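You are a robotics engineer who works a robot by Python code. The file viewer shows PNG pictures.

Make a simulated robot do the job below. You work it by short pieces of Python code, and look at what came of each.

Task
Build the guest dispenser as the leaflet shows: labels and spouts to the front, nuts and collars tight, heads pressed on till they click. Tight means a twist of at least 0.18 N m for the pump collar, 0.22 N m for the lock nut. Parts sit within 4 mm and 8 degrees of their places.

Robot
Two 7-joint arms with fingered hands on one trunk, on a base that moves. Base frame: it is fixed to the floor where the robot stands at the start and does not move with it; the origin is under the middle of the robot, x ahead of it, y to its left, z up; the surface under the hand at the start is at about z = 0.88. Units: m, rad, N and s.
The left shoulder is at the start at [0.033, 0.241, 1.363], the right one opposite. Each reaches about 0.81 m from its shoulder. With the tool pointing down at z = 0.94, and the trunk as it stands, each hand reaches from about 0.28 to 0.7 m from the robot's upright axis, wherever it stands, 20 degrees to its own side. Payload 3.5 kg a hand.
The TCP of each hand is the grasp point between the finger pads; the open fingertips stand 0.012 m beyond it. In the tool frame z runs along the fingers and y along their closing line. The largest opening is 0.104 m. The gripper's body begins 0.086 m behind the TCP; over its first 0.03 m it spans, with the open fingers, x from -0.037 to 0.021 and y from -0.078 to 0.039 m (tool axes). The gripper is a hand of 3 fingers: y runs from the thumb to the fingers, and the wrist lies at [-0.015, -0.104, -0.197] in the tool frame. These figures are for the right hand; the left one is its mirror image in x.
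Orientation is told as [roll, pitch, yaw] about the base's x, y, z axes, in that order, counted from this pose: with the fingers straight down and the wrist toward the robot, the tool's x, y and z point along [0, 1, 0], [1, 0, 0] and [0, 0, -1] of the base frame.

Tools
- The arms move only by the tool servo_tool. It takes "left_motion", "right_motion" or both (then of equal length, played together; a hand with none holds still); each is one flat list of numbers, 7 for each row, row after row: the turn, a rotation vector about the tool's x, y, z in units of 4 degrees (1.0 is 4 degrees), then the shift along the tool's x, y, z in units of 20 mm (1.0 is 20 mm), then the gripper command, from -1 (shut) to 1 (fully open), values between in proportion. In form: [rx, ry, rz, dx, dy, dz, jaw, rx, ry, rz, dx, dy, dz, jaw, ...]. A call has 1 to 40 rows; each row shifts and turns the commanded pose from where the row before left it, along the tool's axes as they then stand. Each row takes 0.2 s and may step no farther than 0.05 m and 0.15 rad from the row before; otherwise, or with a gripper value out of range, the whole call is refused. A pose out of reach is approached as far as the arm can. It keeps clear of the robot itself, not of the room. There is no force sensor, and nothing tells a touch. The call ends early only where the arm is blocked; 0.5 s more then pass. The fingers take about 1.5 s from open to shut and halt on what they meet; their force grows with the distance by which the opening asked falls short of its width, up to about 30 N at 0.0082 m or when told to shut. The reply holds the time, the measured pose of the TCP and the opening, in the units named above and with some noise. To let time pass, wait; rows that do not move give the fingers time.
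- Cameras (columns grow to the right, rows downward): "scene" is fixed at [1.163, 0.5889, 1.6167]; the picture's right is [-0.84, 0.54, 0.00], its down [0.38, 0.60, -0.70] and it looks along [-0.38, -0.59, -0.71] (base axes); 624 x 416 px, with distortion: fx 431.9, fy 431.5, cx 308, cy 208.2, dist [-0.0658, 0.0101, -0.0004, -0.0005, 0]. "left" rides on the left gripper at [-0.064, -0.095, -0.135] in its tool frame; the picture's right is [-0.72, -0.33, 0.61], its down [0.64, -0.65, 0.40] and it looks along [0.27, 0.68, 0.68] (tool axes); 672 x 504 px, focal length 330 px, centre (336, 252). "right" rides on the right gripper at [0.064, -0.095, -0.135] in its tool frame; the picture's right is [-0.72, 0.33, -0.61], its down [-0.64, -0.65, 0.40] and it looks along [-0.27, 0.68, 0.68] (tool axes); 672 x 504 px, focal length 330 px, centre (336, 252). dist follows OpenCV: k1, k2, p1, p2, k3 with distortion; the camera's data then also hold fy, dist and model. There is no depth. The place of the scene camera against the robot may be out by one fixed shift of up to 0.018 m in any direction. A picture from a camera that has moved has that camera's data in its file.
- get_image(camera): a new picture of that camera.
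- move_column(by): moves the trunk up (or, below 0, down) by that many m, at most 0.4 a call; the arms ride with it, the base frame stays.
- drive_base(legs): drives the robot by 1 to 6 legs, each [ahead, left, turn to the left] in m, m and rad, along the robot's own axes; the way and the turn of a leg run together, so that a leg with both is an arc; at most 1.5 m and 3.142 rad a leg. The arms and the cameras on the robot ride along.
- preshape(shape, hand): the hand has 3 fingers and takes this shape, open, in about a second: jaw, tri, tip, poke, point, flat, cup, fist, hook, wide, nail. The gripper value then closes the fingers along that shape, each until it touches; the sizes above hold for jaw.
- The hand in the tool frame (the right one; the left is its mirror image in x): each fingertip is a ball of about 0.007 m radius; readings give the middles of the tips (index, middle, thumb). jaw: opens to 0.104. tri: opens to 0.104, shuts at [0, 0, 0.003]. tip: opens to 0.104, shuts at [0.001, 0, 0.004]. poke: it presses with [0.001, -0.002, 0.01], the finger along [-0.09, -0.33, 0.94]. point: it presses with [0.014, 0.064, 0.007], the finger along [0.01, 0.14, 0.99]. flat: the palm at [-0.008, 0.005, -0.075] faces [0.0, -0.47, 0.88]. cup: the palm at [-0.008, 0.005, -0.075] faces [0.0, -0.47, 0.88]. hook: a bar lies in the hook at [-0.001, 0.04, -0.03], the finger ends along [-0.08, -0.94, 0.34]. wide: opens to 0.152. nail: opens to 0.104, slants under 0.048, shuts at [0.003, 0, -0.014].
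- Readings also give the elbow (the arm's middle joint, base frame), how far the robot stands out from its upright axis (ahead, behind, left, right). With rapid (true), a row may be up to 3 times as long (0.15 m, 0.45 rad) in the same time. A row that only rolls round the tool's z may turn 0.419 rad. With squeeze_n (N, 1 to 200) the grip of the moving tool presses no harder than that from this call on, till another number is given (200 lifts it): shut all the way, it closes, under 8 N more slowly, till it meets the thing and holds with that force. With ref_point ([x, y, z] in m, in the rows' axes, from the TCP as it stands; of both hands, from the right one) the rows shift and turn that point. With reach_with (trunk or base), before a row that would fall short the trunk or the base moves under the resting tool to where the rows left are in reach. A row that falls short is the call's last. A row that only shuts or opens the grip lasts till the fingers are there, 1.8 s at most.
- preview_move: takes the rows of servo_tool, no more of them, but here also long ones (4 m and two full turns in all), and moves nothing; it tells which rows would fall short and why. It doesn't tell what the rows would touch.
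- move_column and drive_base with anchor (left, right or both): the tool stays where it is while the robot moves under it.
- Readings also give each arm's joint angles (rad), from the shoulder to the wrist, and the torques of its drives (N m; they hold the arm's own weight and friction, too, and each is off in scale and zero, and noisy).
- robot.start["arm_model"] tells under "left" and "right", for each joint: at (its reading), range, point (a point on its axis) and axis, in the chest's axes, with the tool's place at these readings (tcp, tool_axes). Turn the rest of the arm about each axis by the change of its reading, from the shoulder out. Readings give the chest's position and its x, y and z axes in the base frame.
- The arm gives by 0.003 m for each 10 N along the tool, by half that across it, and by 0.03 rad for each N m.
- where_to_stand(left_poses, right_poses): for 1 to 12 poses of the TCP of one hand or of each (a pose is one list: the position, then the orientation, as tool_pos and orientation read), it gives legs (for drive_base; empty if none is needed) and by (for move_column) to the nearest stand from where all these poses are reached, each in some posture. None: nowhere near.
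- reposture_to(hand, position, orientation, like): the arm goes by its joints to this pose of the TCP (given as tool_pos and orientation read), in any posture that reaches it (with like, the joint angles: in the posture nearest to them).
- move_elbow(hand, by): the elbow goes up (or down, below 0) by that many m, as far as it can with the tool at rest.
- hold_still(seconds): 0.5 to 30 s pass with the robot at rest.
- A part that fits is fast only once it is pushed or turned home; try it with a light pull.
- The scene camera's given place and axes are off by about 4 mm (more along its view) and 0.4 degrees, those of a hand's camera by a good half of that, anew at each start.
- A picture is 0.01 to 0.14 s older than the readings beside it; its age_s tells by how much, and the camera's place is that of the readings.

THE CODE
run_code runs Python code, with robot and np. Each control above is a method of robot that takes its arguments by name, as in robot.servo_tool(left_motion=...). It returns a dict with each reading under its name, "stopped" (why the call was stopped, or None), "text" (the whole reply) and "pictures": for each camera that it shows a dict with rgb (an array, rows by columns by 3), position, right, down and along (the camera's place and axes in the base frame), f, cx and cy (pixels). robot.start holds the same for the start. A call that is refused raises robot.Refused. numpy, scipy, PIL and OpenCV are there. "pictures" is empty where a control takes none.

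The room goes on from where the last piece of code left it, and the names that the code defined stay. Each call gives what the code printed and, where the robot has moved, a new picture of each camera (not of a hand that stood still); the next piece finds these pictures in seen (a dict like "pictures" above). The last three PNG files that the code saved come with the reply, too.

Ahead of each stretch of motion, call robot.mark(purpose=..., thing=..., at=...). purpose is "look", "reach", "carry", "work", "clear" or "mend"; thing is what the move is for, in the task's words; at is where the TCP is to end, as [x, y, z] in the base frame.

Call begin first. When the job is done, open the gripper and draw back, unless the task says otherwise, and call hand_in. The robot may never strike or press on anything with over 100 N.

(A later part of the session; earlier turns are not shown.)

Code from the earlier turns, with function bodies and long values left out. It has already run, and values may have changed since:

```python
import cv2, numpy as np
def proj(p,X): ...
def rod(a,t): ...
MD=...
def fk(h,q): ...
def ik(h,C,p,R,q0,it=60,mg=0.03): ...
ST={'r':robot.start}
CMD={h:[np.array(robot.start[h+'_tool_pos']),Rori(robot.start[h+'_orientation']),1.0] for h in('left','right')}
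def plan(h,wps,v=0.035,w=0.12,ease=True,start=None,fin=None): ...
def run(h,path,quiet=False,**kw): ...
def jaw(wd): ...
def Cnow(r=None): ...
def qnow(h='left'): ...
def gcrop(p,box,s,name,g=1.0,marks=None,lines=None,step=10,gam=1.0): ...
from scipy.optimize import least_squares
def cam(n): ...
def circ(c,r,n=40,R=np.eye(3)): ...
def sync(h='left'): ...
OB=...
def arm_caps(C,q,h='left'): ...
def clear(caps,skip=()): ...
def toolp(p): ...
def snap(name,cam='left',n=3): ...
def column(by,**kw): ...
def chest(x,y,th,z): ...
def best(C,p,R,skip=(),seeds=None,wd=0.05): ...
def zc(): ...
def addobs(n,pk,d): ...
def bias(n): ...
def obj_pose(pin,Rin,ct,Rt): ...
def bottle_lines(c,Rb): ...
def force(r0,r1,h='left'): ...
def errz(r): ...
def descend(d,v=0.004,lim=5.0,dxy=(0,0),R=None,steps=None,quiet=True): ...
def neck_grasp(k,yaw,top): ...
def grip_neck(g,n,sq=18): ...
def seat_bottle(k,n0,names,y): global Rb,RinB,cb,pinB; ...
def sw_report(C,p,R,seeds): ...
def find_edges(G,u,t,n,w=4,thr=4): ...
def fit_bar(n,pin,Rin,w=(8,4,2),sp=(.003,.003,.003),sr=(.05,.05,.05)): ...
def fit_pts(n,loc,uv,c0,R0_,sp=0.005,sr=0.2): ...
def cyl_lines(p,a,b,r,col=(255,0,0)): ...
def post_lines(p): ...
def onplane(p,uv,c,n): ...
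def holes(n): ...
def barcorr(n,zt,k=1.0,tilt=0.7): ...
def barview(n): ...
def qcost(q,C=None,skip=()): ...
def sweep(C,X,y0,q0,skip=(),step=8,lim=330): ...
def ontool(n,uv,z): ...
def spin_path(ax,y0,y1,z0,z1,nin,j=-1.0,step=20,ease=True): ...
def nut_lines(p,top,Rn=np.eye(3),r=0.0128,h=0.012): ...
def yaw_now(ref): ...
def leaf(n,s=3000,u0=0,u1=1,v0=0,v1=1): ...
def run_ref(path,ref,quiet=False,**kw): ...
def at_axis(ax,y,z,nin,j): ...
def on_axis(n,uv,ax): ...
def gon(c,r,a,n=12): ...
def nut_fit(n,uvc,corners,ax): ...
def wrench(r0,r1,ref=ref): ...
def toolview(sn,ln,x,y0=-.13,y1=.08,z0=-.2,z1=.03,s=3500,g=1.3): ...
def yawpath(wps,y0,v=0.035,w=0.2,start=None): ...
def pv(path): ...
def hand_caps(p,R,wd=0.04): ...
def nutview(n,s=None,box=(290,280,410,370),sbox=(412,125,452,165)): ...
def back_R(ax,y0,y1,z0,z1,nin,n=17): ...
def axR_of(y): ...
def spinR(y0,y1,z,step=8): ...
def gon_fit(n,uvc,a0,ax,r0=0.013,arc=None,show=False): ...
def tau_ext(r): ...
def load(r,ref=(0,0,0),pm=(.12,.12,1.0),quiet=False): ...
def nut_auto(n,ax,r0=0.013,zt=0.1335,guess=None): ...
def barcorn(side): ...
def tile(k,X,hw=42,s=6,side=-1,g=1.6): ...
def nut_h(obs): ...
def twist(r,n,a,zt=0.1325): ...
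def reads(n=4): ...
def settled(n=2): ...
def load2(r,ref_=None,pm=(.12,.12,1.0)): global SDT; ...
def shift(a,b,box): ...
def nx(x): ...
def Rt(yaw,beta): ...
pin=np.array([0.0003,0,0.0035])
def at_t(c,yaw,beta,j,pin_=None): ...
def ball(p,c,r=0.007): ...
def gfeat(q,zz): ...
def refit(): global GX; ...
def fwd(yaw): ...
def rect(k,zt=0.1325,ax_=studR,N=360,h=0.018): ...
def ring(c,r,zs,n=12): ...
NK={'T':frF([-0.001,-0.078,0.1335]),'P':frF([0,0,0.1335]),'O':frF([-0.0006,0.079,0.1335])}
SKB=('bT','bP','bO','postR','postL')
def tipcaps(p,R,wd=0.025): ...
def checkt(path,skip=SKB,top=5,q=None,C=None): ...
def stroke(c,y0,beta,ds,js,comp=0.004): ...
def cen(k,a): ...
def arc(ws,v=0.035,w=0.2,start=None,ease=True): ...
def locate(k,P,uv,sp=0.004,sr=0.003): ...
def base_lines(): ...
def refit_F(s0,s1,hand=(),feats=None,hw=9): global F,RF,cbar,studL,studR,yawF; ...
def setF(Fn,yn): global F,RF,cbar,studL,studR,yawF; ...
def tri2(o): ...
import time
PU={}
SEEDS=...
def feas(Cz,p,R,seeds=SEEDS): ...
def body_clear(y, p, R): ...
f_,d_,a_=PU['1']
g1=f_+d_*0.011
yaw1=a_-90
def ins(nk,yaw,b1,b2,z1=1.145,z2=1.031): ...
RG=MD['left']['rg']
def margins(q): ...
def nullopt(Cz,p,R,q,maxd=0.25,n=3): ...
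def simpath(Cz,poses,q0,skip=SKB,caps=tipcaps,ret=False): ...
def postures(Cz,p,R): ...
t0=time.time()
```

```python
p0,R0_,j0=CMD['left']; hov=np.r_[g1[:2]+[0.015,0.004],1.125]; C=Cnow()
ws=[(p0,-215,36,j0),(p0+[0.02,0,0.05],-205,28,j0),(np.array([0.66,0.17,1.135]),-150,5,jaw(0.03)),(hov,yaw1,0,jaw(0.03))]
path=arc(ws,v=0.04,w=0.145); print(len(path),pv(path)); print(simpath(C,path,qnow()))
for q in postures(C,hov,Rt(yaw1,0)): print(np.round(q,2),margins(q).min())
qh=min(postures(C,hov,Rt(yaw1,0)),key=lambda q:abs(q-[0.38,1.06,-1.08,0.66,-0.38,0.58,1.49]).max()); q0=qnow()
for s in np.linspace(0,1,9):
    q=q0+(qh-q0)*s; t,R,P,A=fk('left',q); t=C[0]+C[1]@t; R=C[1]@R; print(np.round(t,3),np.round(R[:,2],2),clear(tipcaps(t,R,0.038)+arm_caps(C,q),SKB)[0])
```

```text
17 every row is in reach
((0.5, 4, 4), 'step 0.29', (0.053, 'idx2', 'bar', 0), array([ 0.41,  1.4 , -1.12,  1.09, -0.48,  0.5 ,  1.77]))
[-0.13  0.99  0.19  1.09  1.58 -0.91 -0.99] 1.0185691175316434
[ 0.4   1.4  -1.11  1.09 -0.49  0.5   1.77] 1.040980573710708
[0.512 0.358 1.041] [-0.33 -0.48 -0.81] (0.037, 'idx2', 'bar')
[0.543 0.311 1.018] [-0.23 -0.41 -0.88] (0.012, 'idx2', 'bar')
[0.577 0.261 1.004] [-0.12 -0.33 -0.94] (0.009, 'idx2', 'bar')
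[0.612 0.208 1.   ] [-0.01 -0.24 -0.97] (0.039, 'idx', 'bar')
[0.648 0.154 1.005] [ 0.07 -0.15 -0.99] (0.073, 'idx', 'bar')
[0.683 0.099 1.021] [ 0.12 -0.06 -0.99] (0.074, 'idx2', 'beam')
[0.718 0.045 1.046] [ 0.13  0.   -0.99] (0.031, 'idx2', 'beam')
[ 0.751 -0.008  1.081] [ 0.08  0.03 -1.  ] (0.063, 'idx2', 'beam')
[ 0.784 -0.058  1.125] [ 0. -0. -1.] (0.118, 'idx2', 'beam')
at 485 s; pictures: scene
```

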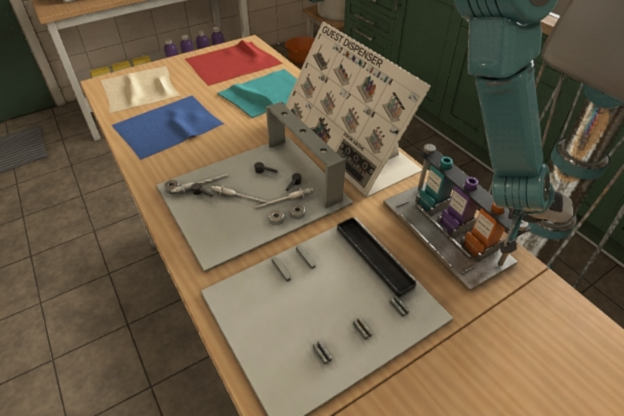

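```python
robot.mark(purpose='reach',thing='pump',at=[float(x) for x in hov])
r=run('left',path,squeeze_n=8); snap('L175')
def pump_lines(p,f,d):
    return cyl_lines(p,f-d*0.0285,f-d*0.019,.0033)+cyl_lines(p,f-d*0.019,f,.0053)+cyl_lines(p,f-d*0.001,f+d*0.001,.0105)+cyl_lines(p,f,f+d*0.028,.007)+cyl_lines(p,f+d*0.034,f+d*0.121,.0026)
gcrop(cam('L175'),(380,150,672,504),3,'a.png',lines=sum([pump_lines(cam('L175'),*PU[n][:2]) for n in '12'],[]))
```

```text
t 489.5 stop: None | left [ 0.7855 -0.058   1.1256] [ 0.004  0.003 -1.783] w 0.0302 | err mm [ 1.3 -0.3  0.6] mrad [ 2. -5.  2.]
   q [0.051, 1.342, -0.602, 1.098, -0.798, 0.559, 1.953] tau [4.47, 13.01, 5.05, -0.58, 0.44, 0.01, 0.04] el [0.6973, 0.2395, 1.4775] chest [0.1671, 0.2778, 1.5625]
at 490 s; pictures: scene, left, a.png
```

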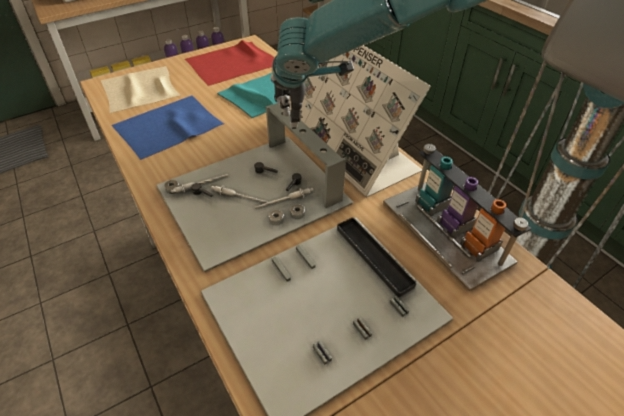

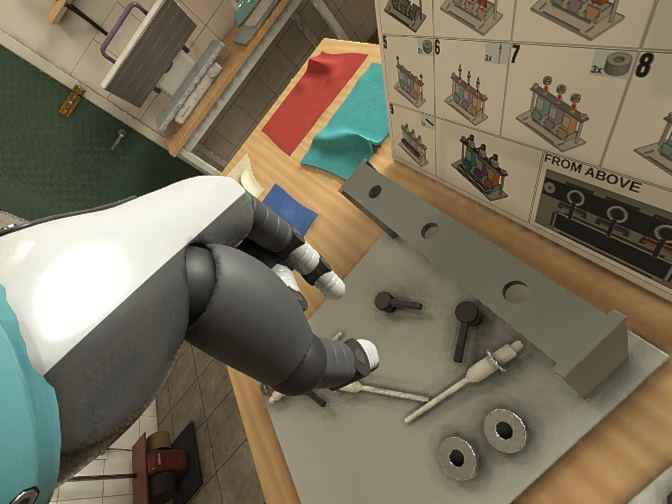

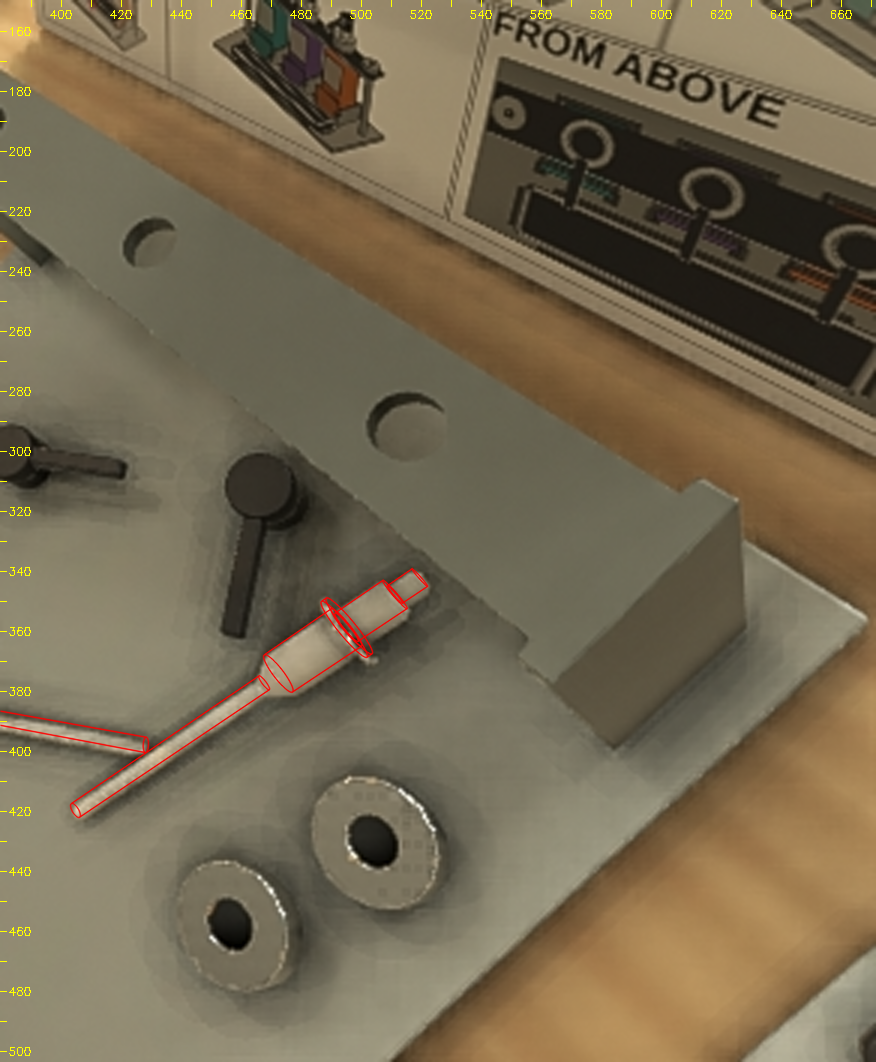

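```python
print(np.round(OB['legL'][0].min(0),3),np.round(OB['legL'][0].max(0),3),OB['legL'][1],np.round(OB['beam'][0].max(0),3))
robot.mark(purpose='reach',thing='pump',at=[float(g1[0]),float(g1[1]),0.9003])
column(-0.14); sync()
R=Rt(yaw1,0); pg=np.r_[g1[:2],0.9003]+d_*0.001+[0,0.0005,0]
path=plan('left',[(pg+[0.004,0.001,0.045],R,jaw(0.028)),(pg+[0,0,0.018],R,jaw(0.026))],v=0.018); print(pv(path)); print(simpath(Cnow(),path+[(pg,R,jaw(0.026))],qnow()))
r=run('left',path); snap('L176'); p=cam('L176'); t,R_=toolp(p); tips=np.array(ST['r']['left_fingertips'])
gcrop(p,(270,220,470,420),5,'a.png',lines=pump_lines(p,*PU['1'][:2]))
```

```text
[0.684 0.003 0.89 ] [0.731 0.003 1.014] 0.005 [0.731 0.008 1.014]
t 491.8 stop: None | left [ 0.785  -0.0578  0.9867] [ 0.004  0.003 -1.783] w 0.0302 | err mm [ 0.8 -0.1  1.7] mrad [ 2. -5.  2.]
   q [0.168, 1.4, -0.81, 1.121, -0.604, 0.511, 1.843] tau [5.32, 12.52, 4.75, -0.99, 0.28, 0.08, 0.03] el [0.7033, 0.2288, 1.3564] chest [0.1668, 0.272, 1.4213]
   chest axes [[0.0165, -0.9997, -0.0185], [0.9999, 0.0165, 0.0], [0.0003, -0.0185, 0.9998]] right [-0.1841, -0.187, 1.2582]
every row is in reach
((0.73, 4, 5), 'step 0.11', (0.011, 'palm', 'beam', 3), array([ 0.36,  1.13, -1.04,  0.78, -0.43,  0.54,  1.57]))
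t 493.2 stop: None | left [ 0.7696 -0.0613  0.9174] [ 0.004  0.003 -1.783] w 0.0234 | err mm [-0.5  0.1 -0.8] mrad [ 2. -5.  2.]
   q [0.227, 1.173, -0.817, 0.897, -0.658, 0.529, 1.735] tau [4.97, 12.48, 3.78, -0.18, 0.32, -0.03, 0.14] el [0.6772, 0.2143, 1.2896] chest [0.1668, 0.2717, 1.4212]
at 493 s; pictures: scene, right, left, a.png
```

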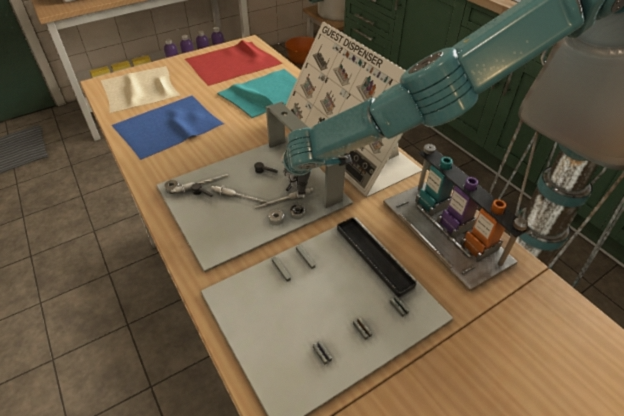

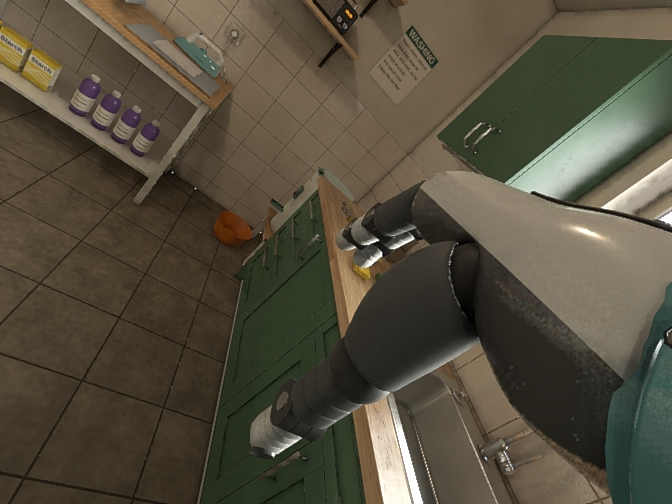

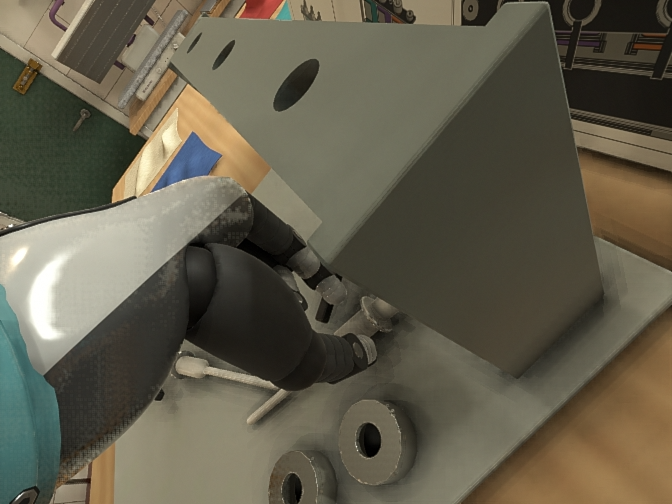

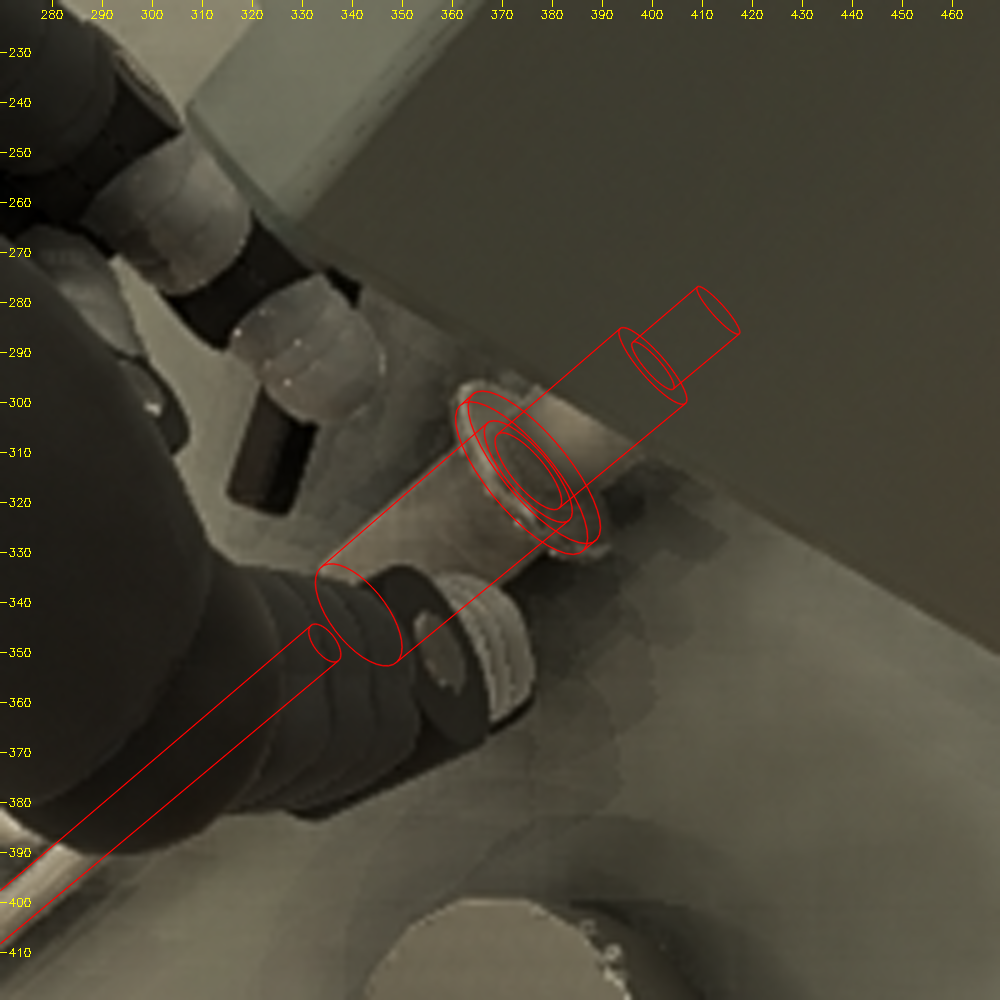

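```python
pg=pg+[0,0,0.0004]
path=plan('left',[(pg,R,jaw(0.026))],v=0.008)
r=run('left',path); load(r,pin); print(r['left_fingertips'])
r=run('left',[(pg,R,-1)],squeeze_n=8); print(r['left_fingertips'])
robot.mark(purpose='carry',thing='pump',at=[float(NK['O'][0]),float(NK['O'][1]),1.031])
r=run('left',plan('left',[(pg+[0.004,0,0.024],R,-1)],v=0.009)); print(r['left_fingertips'])
snap('L177'); snap('S85','scene',4); p=cam('L177'); t,R_=toolp(p); t0_=pg
dl=t-pg; gcrop(p,(220,240,430,450),5,'a.png',lines=pump_lines(p,f_+dl,d_),g=1.5)
gcrop(cam('S85'),(240,150,330,220),10,'b.png',lines=pump_lines(cam('S85'),f_+dl,d_))
```

```text
t 494.4 stop: None | left [ 0.7704 -0.0616  0.9004] [ 0.004  0.001 -1.783] w 0.0246 | err mm [ 0.3 -0.2 -0.2] mrad [ 0. -4.  2.]
   q [0.255, 1.103, -0.806, 0.791, -0.663, 0.565, 1.681] tau [5.93, 11.52, 3.39, -0.34, 0.28, 0.08, 0.12] el [0.6707, 0.203, 1.2741] chest [0.1669, 0.2717, 1.4212]
  load F [ 0.2 -0.1 -0.6] M [ 0.04 -0.02  0.06] chi2 2.1 sdMz 0.08
[[-0.0003, 0.0203, 0.0046], [0.009, -0.0038, -0.0467], [-0.0001, -0.0207, 0.0025]]
t 495.2 stop: None | left [ 0.7702 -0.0617  0.9009] [ 0.004  0.001 -1.783] w 0.0065 | err mm [ 0.1 -0.3  0.3] mrad [ 0. -4.  2.]
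   q [0.255, 1.105, -0.808, 0.794, -0.663, 0.564, 1.682] tau [4.52, 11.72, 3.33, -0.21, 0.26, 0.06, 0.07] el [0.6669, 0.2046, 1.2763] chest [0.1667, 0.2718, 1.4213]
[[-0.0008, 0.0127, 0.0051], [0.009, -0.0038, -0.0467], [0.0003, -0.0124, 0.0042]]
t 496.5 stop: None | left [ 0.7742 -0.0619  0.9231] [ 0.004  0.003 -1.783] w 0.0104 | err mm [ 0.1 -0.5 -1.5] mrad [ 2. -5.  2.]
   q [0.234, 1.19, -0.822, 0.902, -0.656, 0.539, 1.745] tau [5.25, 11.88, 4.18, -0.65, 0.39, 0.14, 0.05] el [0.6802, 0.2117, 1.2959] chest [0.1669, 0.2716, 1.4212]
[[-0.0012, 0.0103, 0.004], [0.0086, -0.0044, -0.0568], [0.0005, -0.0118, 0.0029]]
at 497 s; pictures: scene, left, a.png, b.png
```

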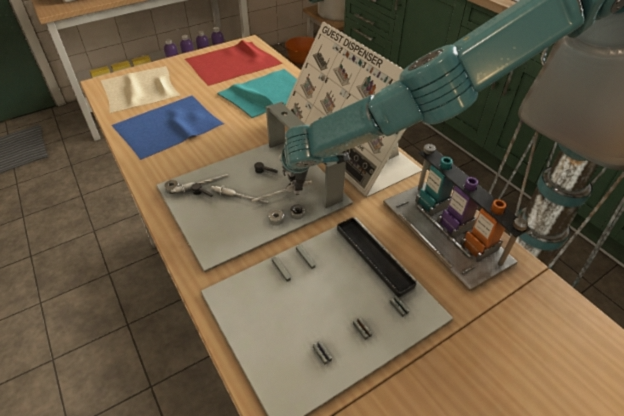

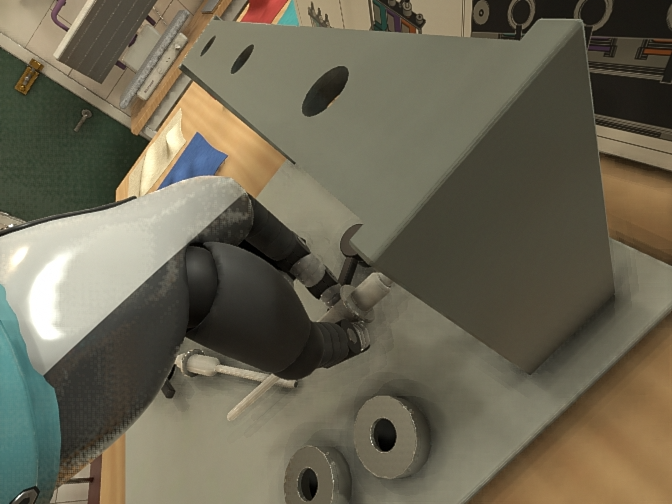

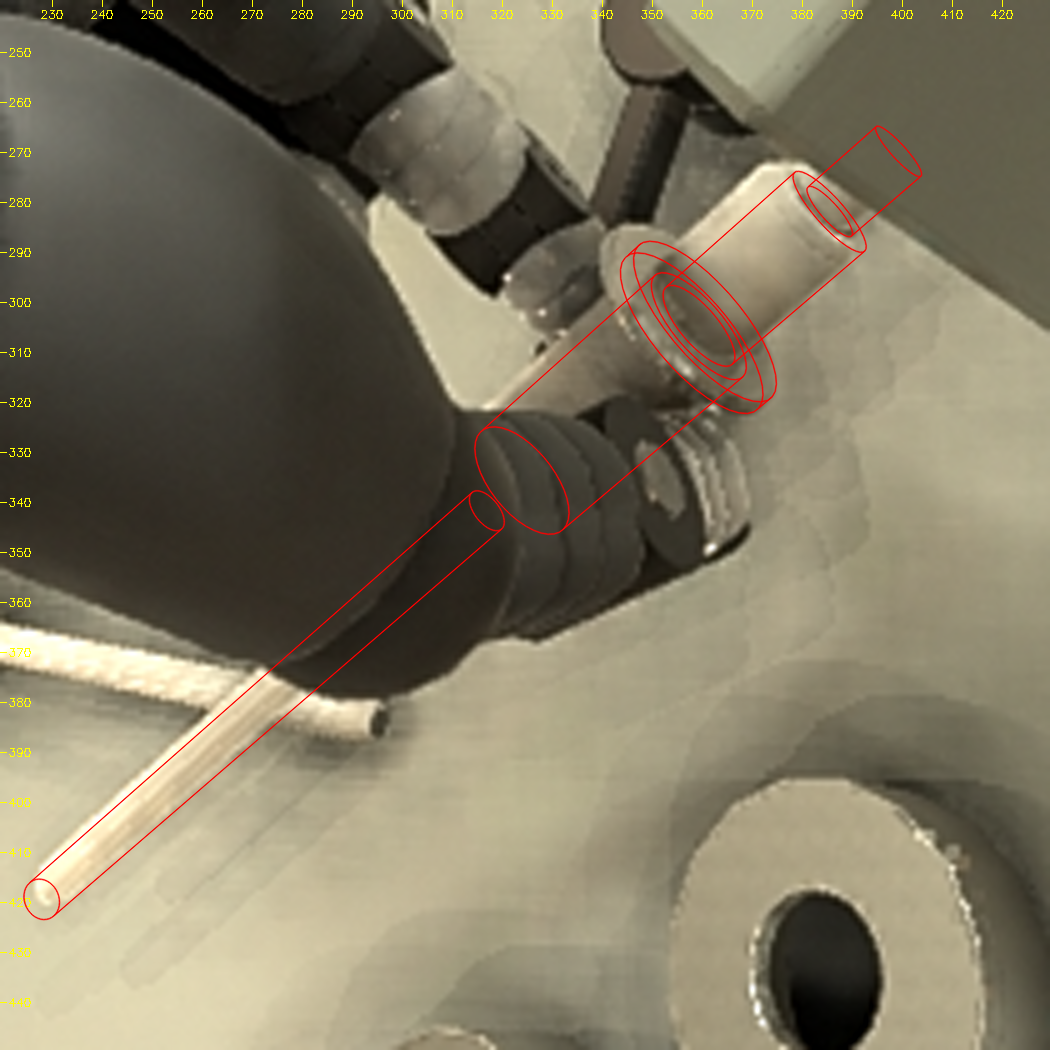

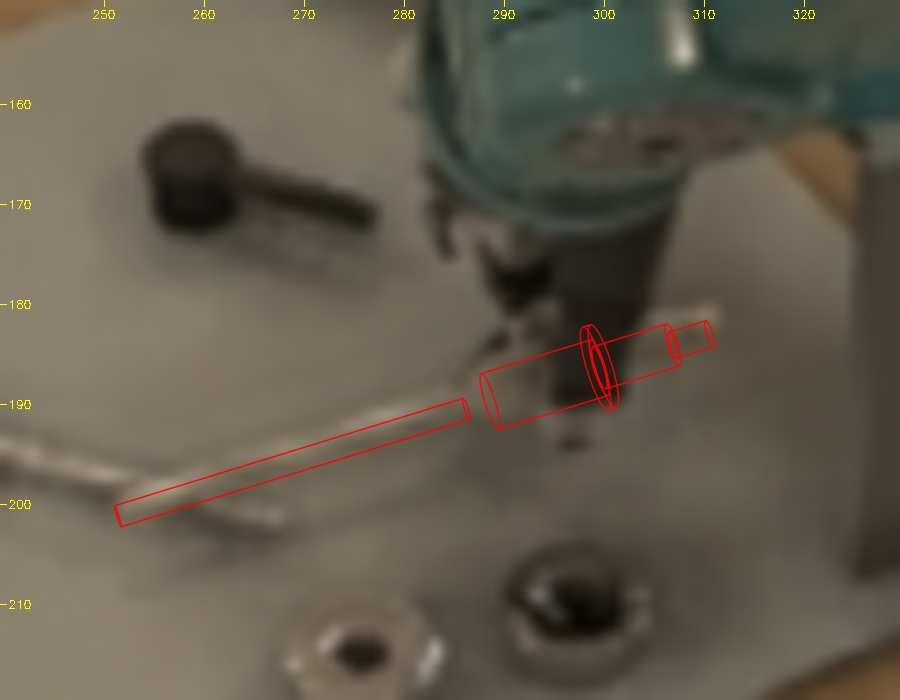

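```python
for i in range(2):
    r=robot.hold_still(seconds=1.0); ST['r']=r; print(r['left_fingertips'],r['left_grip_width'])
snap('L178'); p=cam('L178')
gcrop(p,(220,240,430,450),5,'a.png',lines=pump_lines(p,f_+dl,d_),g=1.5)
```

```text
[[-0.0012, 0.0103, 0.004], [0.0092, -0.0028, -0.0594], [0.0005, -0.0118, 0.0029]] 0.0104
[[-0.0012, 0.0103, 0.004], [0.0092, -0.0028, -0.0594], [0.0005, -0.0118, 0.0029]] 0.0104
at 499 s; pictures: scene, a.png
```

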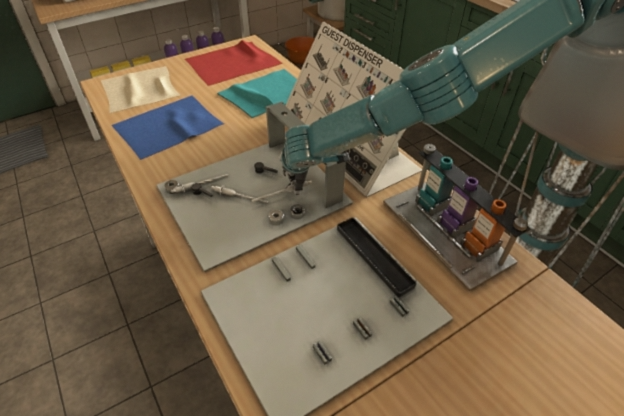

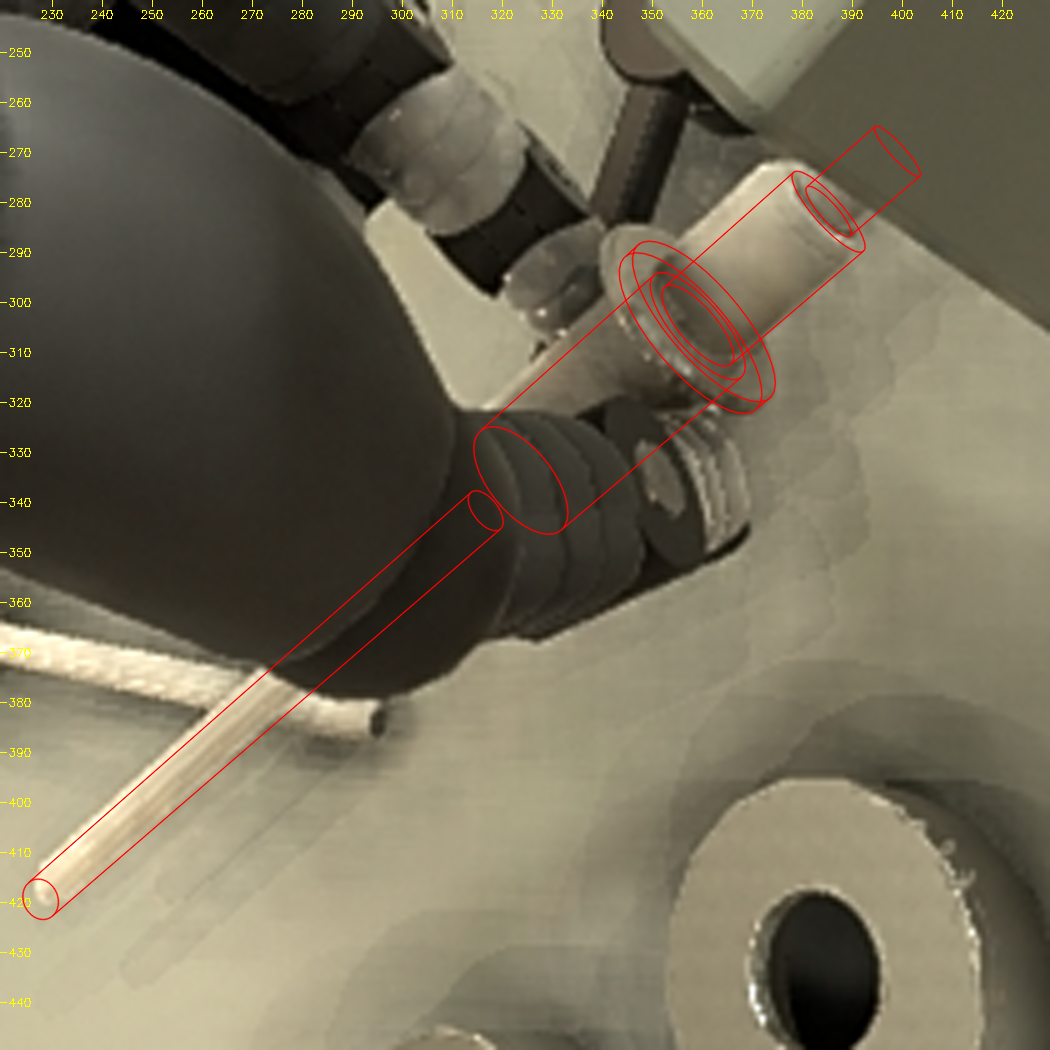

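```python
def pump_in_tool(k,ks,obsL,obsS,f0,d0):
    p=cam(k); t,R=toolp(p); ps=cam(ks) if ks else None; S_={'top':-0.0285,'sh':-0.019,'fl':0,'j':0.034,'tip':0.121}
    def un(x): d=d0+np.cross(x[3:6],d0); return f0+x[:3],d/np.linalg.norm(d)
    def f(x):
        f_,d=un(x); res=[(proj(p,t+R@(f_+d*S_[n]))-u)/0.8 for n,u in obsL.items()]+[(proj(ps,t+x[6:9]+R@(f_+d*S_[n]))-u)/0.5 for n,u in obsS.items()]
        return np.concatenate(res+[x[:3]/[.004,.0008,.004],x[3:6]/0.1,x[6:9]/0.001])
    s=least_squares(f,np.zeros(9),x_scale=[.001]*3+[.02]*3+[.001]*3); f_,d=un(s.x); print('flange',np.round(f_*1e3,1),'dir',np.round(d,3),'res',np.round(s.fun[:-9],1)); return f_,d
t,R_=toolp(cam('L178')); fT,dT=pump_in_tool('L178','S85',{'fl':(355.7,301.7),'tip':(228,417.7)},{'top':(311.2,181.2),'tip':(251.8,200.0)},np.array([-0.011,-0.0007,0.001]),R_.T@d_)
bV=-np.degrees(np.arctan2(dT[0],dT[2])); print('upright at beta',bV)
def upR(yaw,beta,dT):
    """hand at yaw, beta, trimmed so that the pump has no sideways lean"""
    R=Rt(yaw,beta); d=R@dT; yv=R[:,1]; ax_=np.cross(yv,[0,0,-1.]); ax_/=np.linalg.norm(ax_)
    return rod(ax_,np.arcsin(d@yv))@R
yI=-115; RI=upR(yI,bV,dT); print(RI@dT)
tipT=fT+dT*0.121; tip1=NK['O']+[0,0,0.014]; pI=tip1-RI@tipT; print(pI)
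p0,R0_,j0=CMD['left']
path=arc([(p0,yaw1,0,-1),(p0+[0.022,0.008,0.07],yaw1,-5,-1),(np.array([0.775,0.05,1.09]),-106,-30,-1),(np.array([0.64,0.24,1.155]),yI,-72,-1),(pI,yI,bV,-1)],v=0.035,w=0.12); path[-1]=(pI,RI,-1)
print(len(path),pv(path)); print(simpath(Cnow(),path+plan('left',[(pI-[0,0,0.11],RI)],start=path[-1]),qnow(),skip=SKB+('nO',)))
print(min(clear([('pump',p+R@(fT-dT*0.029),p+R@tipT,0.004)],())[0] for p,R,j in path))
```

```text
flange [-12.9  -0.5  -2.9] dir [0.995 0.016 0.103] res [ 0.2  0.1 -0.3 -0.2 -0.2 -0.3  0.1  0.8]
upright at beta -84.0683950879653
[ 0. -0. -1.]
[0.5112 0.2973 1.144 ]
19 every row is in reach
((0.25, 6, 12), 'step 0.16', (0.01, 'midt', 'bar', 23), array([-0.24,  1.3 , -1.39,  1.25,  0.15,  1.55,  1.45]))
(0.002, 'pump', 'bO')
at 499 s; pictures: scene
```

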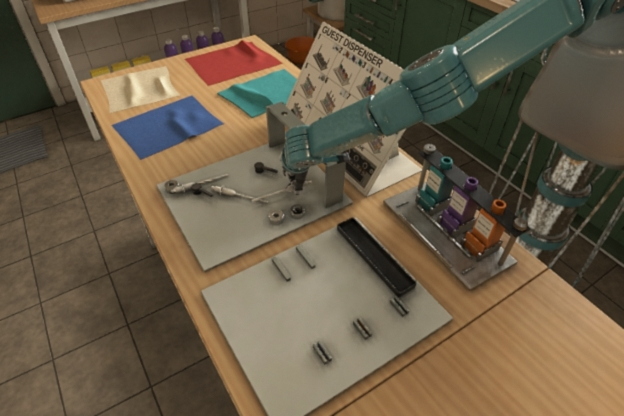

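```python
robot.mark(purpose='carry',thing='pump',at=[float(x) for x in pI])
r=run('left',path); print(r['left_fingertips'])
snap('L179'); snap('S86','scene',6); p=cam('L179'); t,R_=toolp(p)
gcrop(p,(130,240,430,504),4,'a.png',lines=pump_lines(p,t+R_@fT,R_@dT)+[circ(NK['O'],0.012),circ(NK['O'],0.0083)],g=1.3)
gcrop(cam('S86'),(450,120,560,240),8,'b.png',lines=pump_lines(cam('S86'),t+R_@fT,R_@dT)+[circ(NK['O'],0.012)])
```

```text
t 502.8 stop: None | left [0.5101 0.2947 1.1454] [-1.467  0.015 -2.002] w 0.0105 | err mm [-1.1 -2.6  1.4] mrad [-1.  0.  5.]
   q [-0.349, 1.684, -1.395, 1.702, 0.232, 1.501, 1.326] tau [-0.91, 10.87, -1.16, 0.36, -0.11, 1.16, -0.03] el [0.7132, 0.2531, 1.4256] chest [0.1669, 0.2716, 1.4212]
[[-0.0012, 0.0103, 0.004], [0.0092, -0.0028, -0.0594], [0.0005, -0.0118, 0.0029]]
at 503 s; pictures: scene, left, a.png, b.png
```

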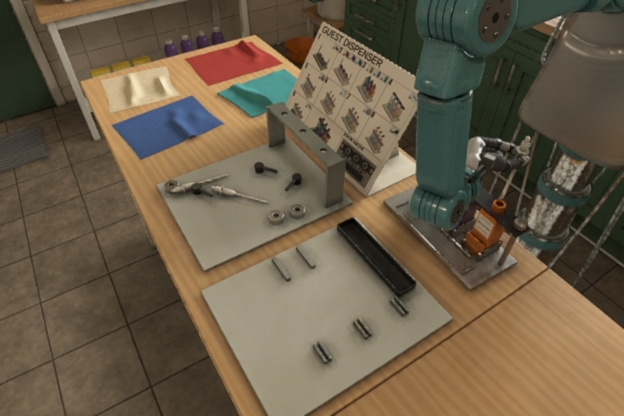

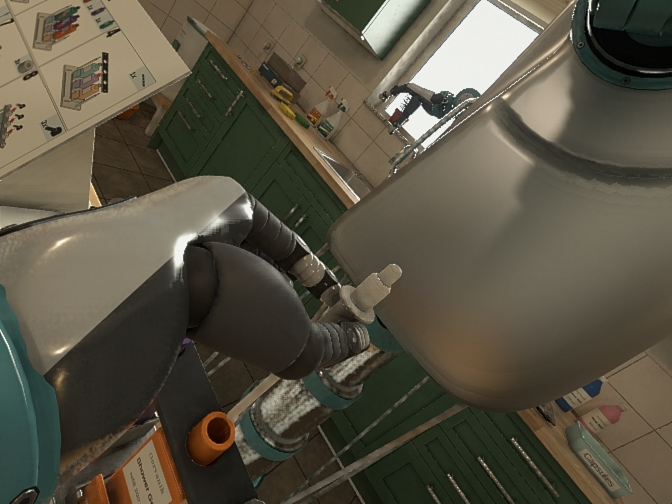

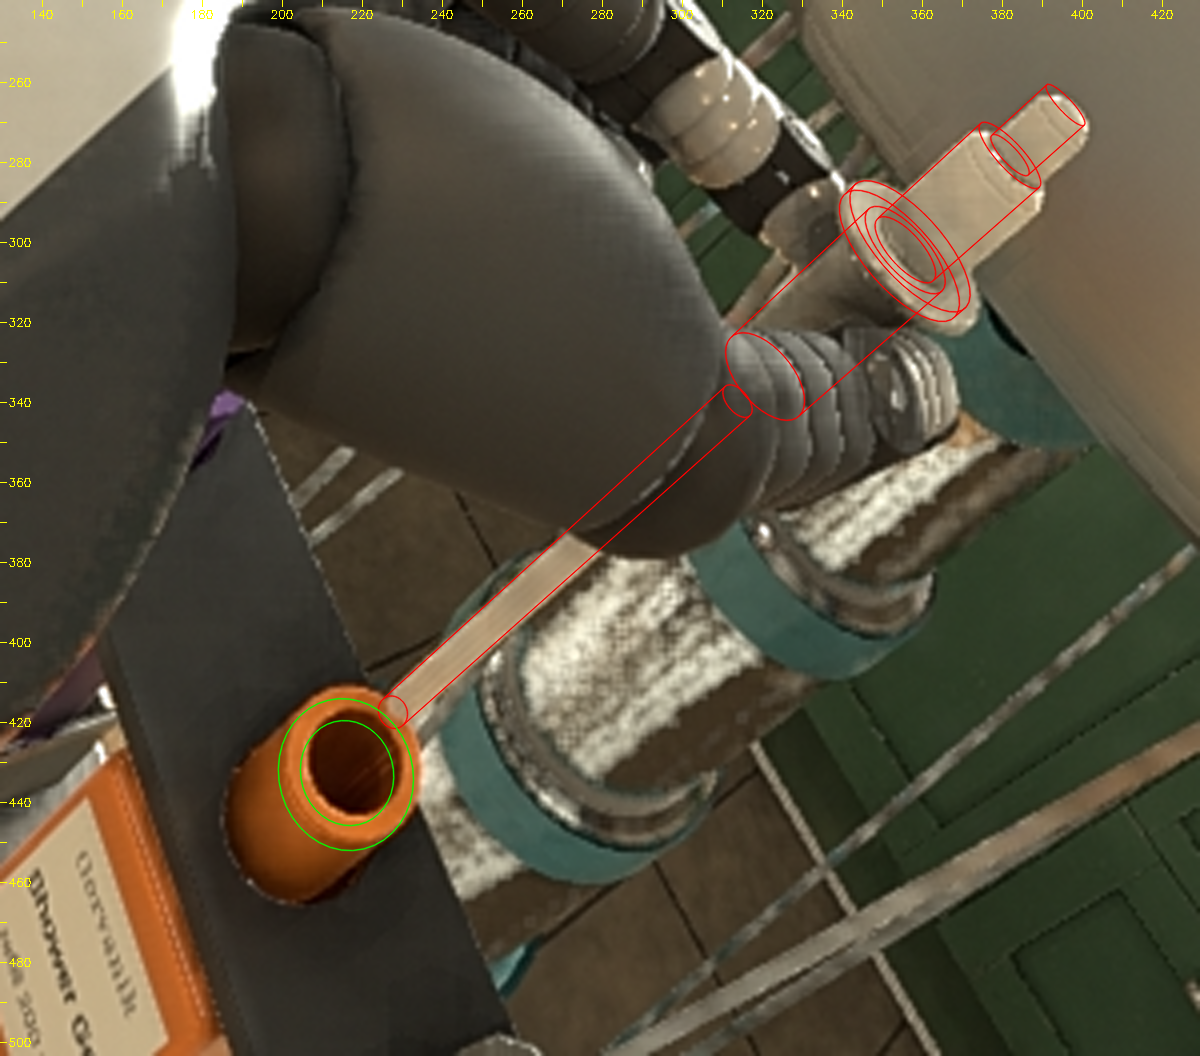

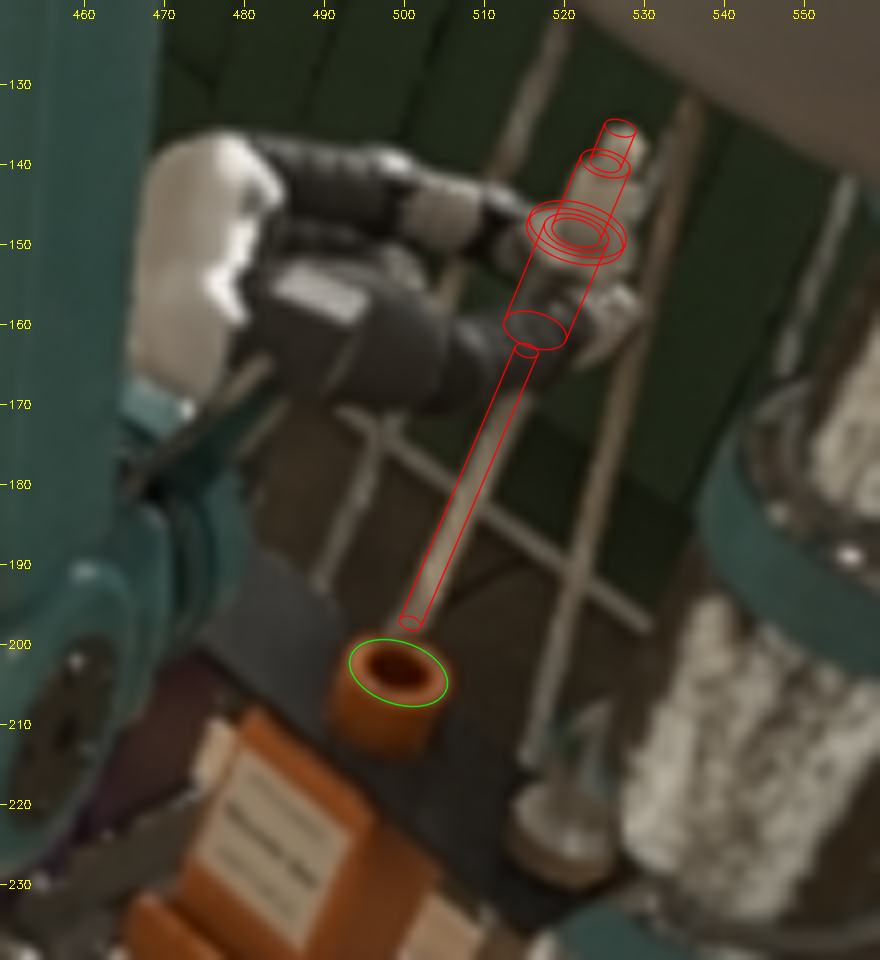

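```python
pE=pI+[0.0003,0.0005,0]; pE[2]=1.0335
path=plan('left',[(pI+[0.0003,0.0005,-0.025],RI)],v=0.009)
path+=plan('left',[(pE+[0,0,0.016],RI)],v=0.018,start=path[-1],ease=False)
path+=plan('left',[(pE,RI)],v=0.006,start=path[-1],ease=False)
print(len(path),pv(path)); print(simpath(Cnow(),path,qnow(),skip=SKB+('nO',)))
robot.mark(purpose='carry',thing='pump',at=[float(x) for x in pE])
r=run('left',path); print(r['left_fingertips'])
snap('L180'); snap('S87','scene',4); p=cam('L180'); t,R_=toolp(p)
gcrop(p,(250,240,430,400),5,'a.png',lines=pump_lines(p,t+R_@fT,R_@dT)[:12]+[circ(NK['O'],0.012)],g=1.3)
gcrop(cam('S87'),(460,160,540,240),10,'b.png')
```

```text
11 every row is in reach
((0.46, 6, 9), 'step 0.08', (0.009, 'midt', 'bar', 10), array([-0.23,  1.3 , -1.4 ,  1.25,  0.16,  1.55,  1.44]))
t 505.5 stop: None | left [0.5102 0.2972 1.0338] [-1.467  0.013 -2.002] w 0.0101 | err mm [-1.3 -0.6  0.3] mrad [-3.  1.  5.]
   q [-0.279, 1.302, -1.339, 1.257, 0.145, 1.546, 1.454] tau [-1.98, 10.35, -0.53, 0.44, -0.1, 1.0, -0.03] el [0.6935, 0.2845, 1.3168] chest [0.167, 0.2716, 1.4212]
[[-0.001, 0.0114, 0.0035], [0.0092, -0.0028, -0.0594], [-0.0014, -0.011, 0.003]]
at 506 s; pictures: scene, left, a.png, b.png
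```

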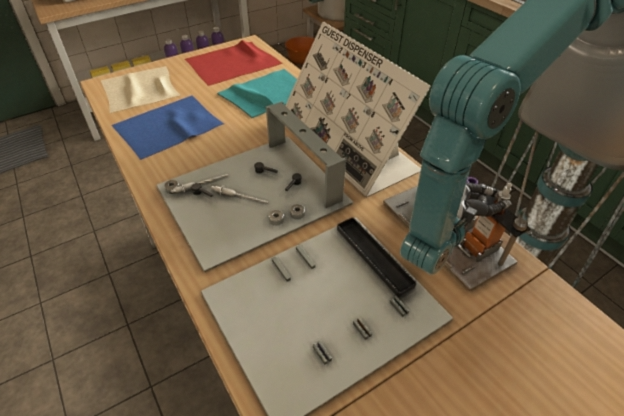

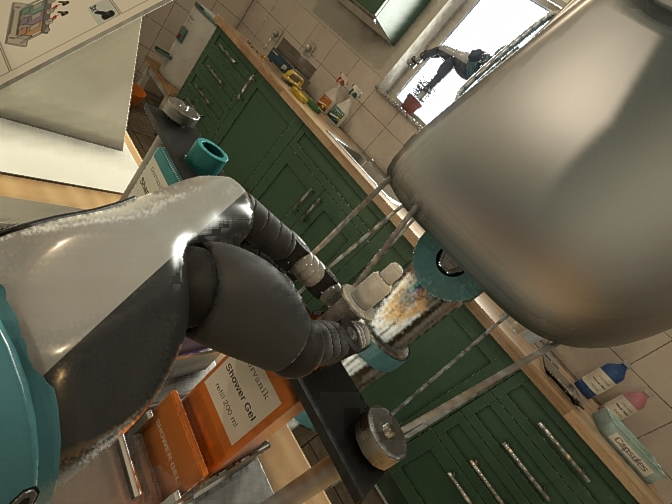

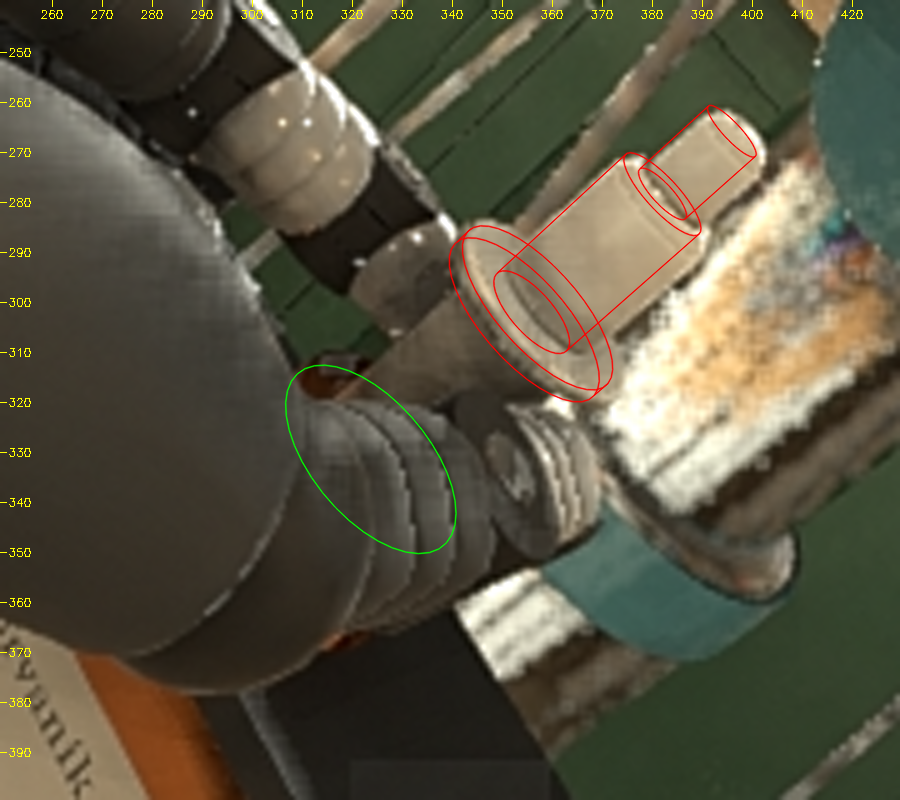

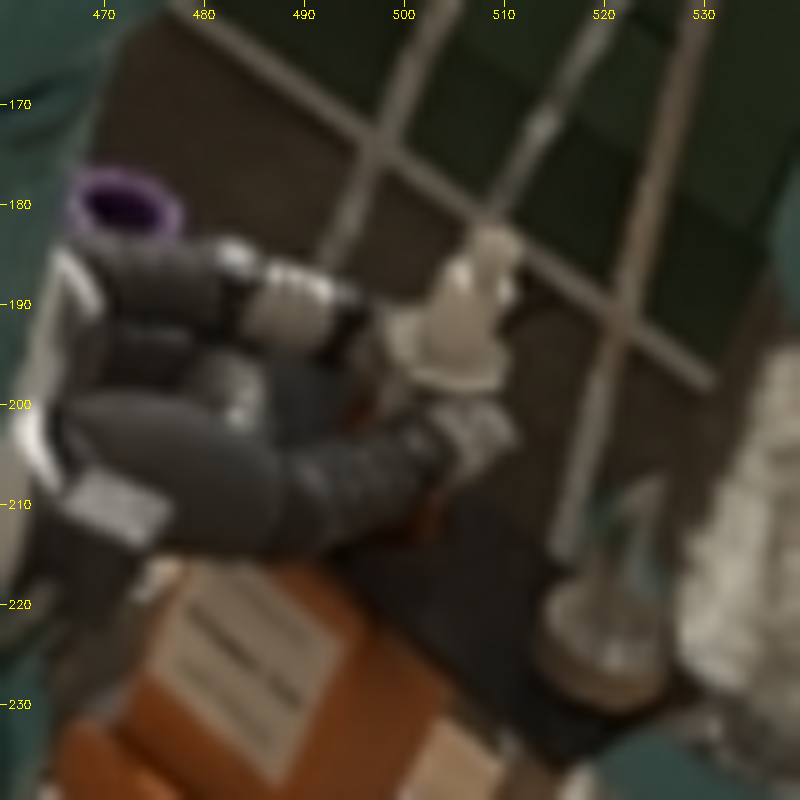

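```python
path=[(pE+[0,0,0.0003*i],RI,jaw(w)) for i,w in enumerate((0.014,0.018,0.022,0.026,0.030,0.034))]
robot.mark(purpose='clear',thing='pump',at=[float(x) for x in pE])
r=run('left',path); print(r['left_fingertips'])
snap('L181'); snap('S88','scene',4); p=cam('L181')
gcrop(p,(250,240,430,400),5,'a.png',lines=pump_lines(p,NK['O']+[0,0,0.001],np.array([0,0,-1.]))[:12],g=1.3)
gcrop(cam('S88'),(460,160,540,240),10,'b.png',lines=pump_lines(cam('S88'),NK['O']+[0,0,0.001],np.array([0,0,-1.]))[:12])
```

```text
t 508.3 stop: None | left [0.5099 0.2975 1.0353] [-1.465  0.013 -2.002] w 0.0329 | err mm [-1.6 -0.3  0.3] mrad [-4. -1.  5.]
   q [-0.281, 1.306, -1.339, 1.264, 0.145, 1.543, 1.45] tau [-1.26, 10.34, -0.22, -0.13, -0.04, 1.12, 0.03] el [0.6893, 0.2833, 1.3162] chest [0.1669, 0.2717, 1.4212]
[[-0.0003, 0.024, 0.0043], [0.0098, -0.0039, -0.0475], [-0.0001, -0.0257, 0.0026]]
at 508 s; pictures: scene, left, a.png, b.png
```

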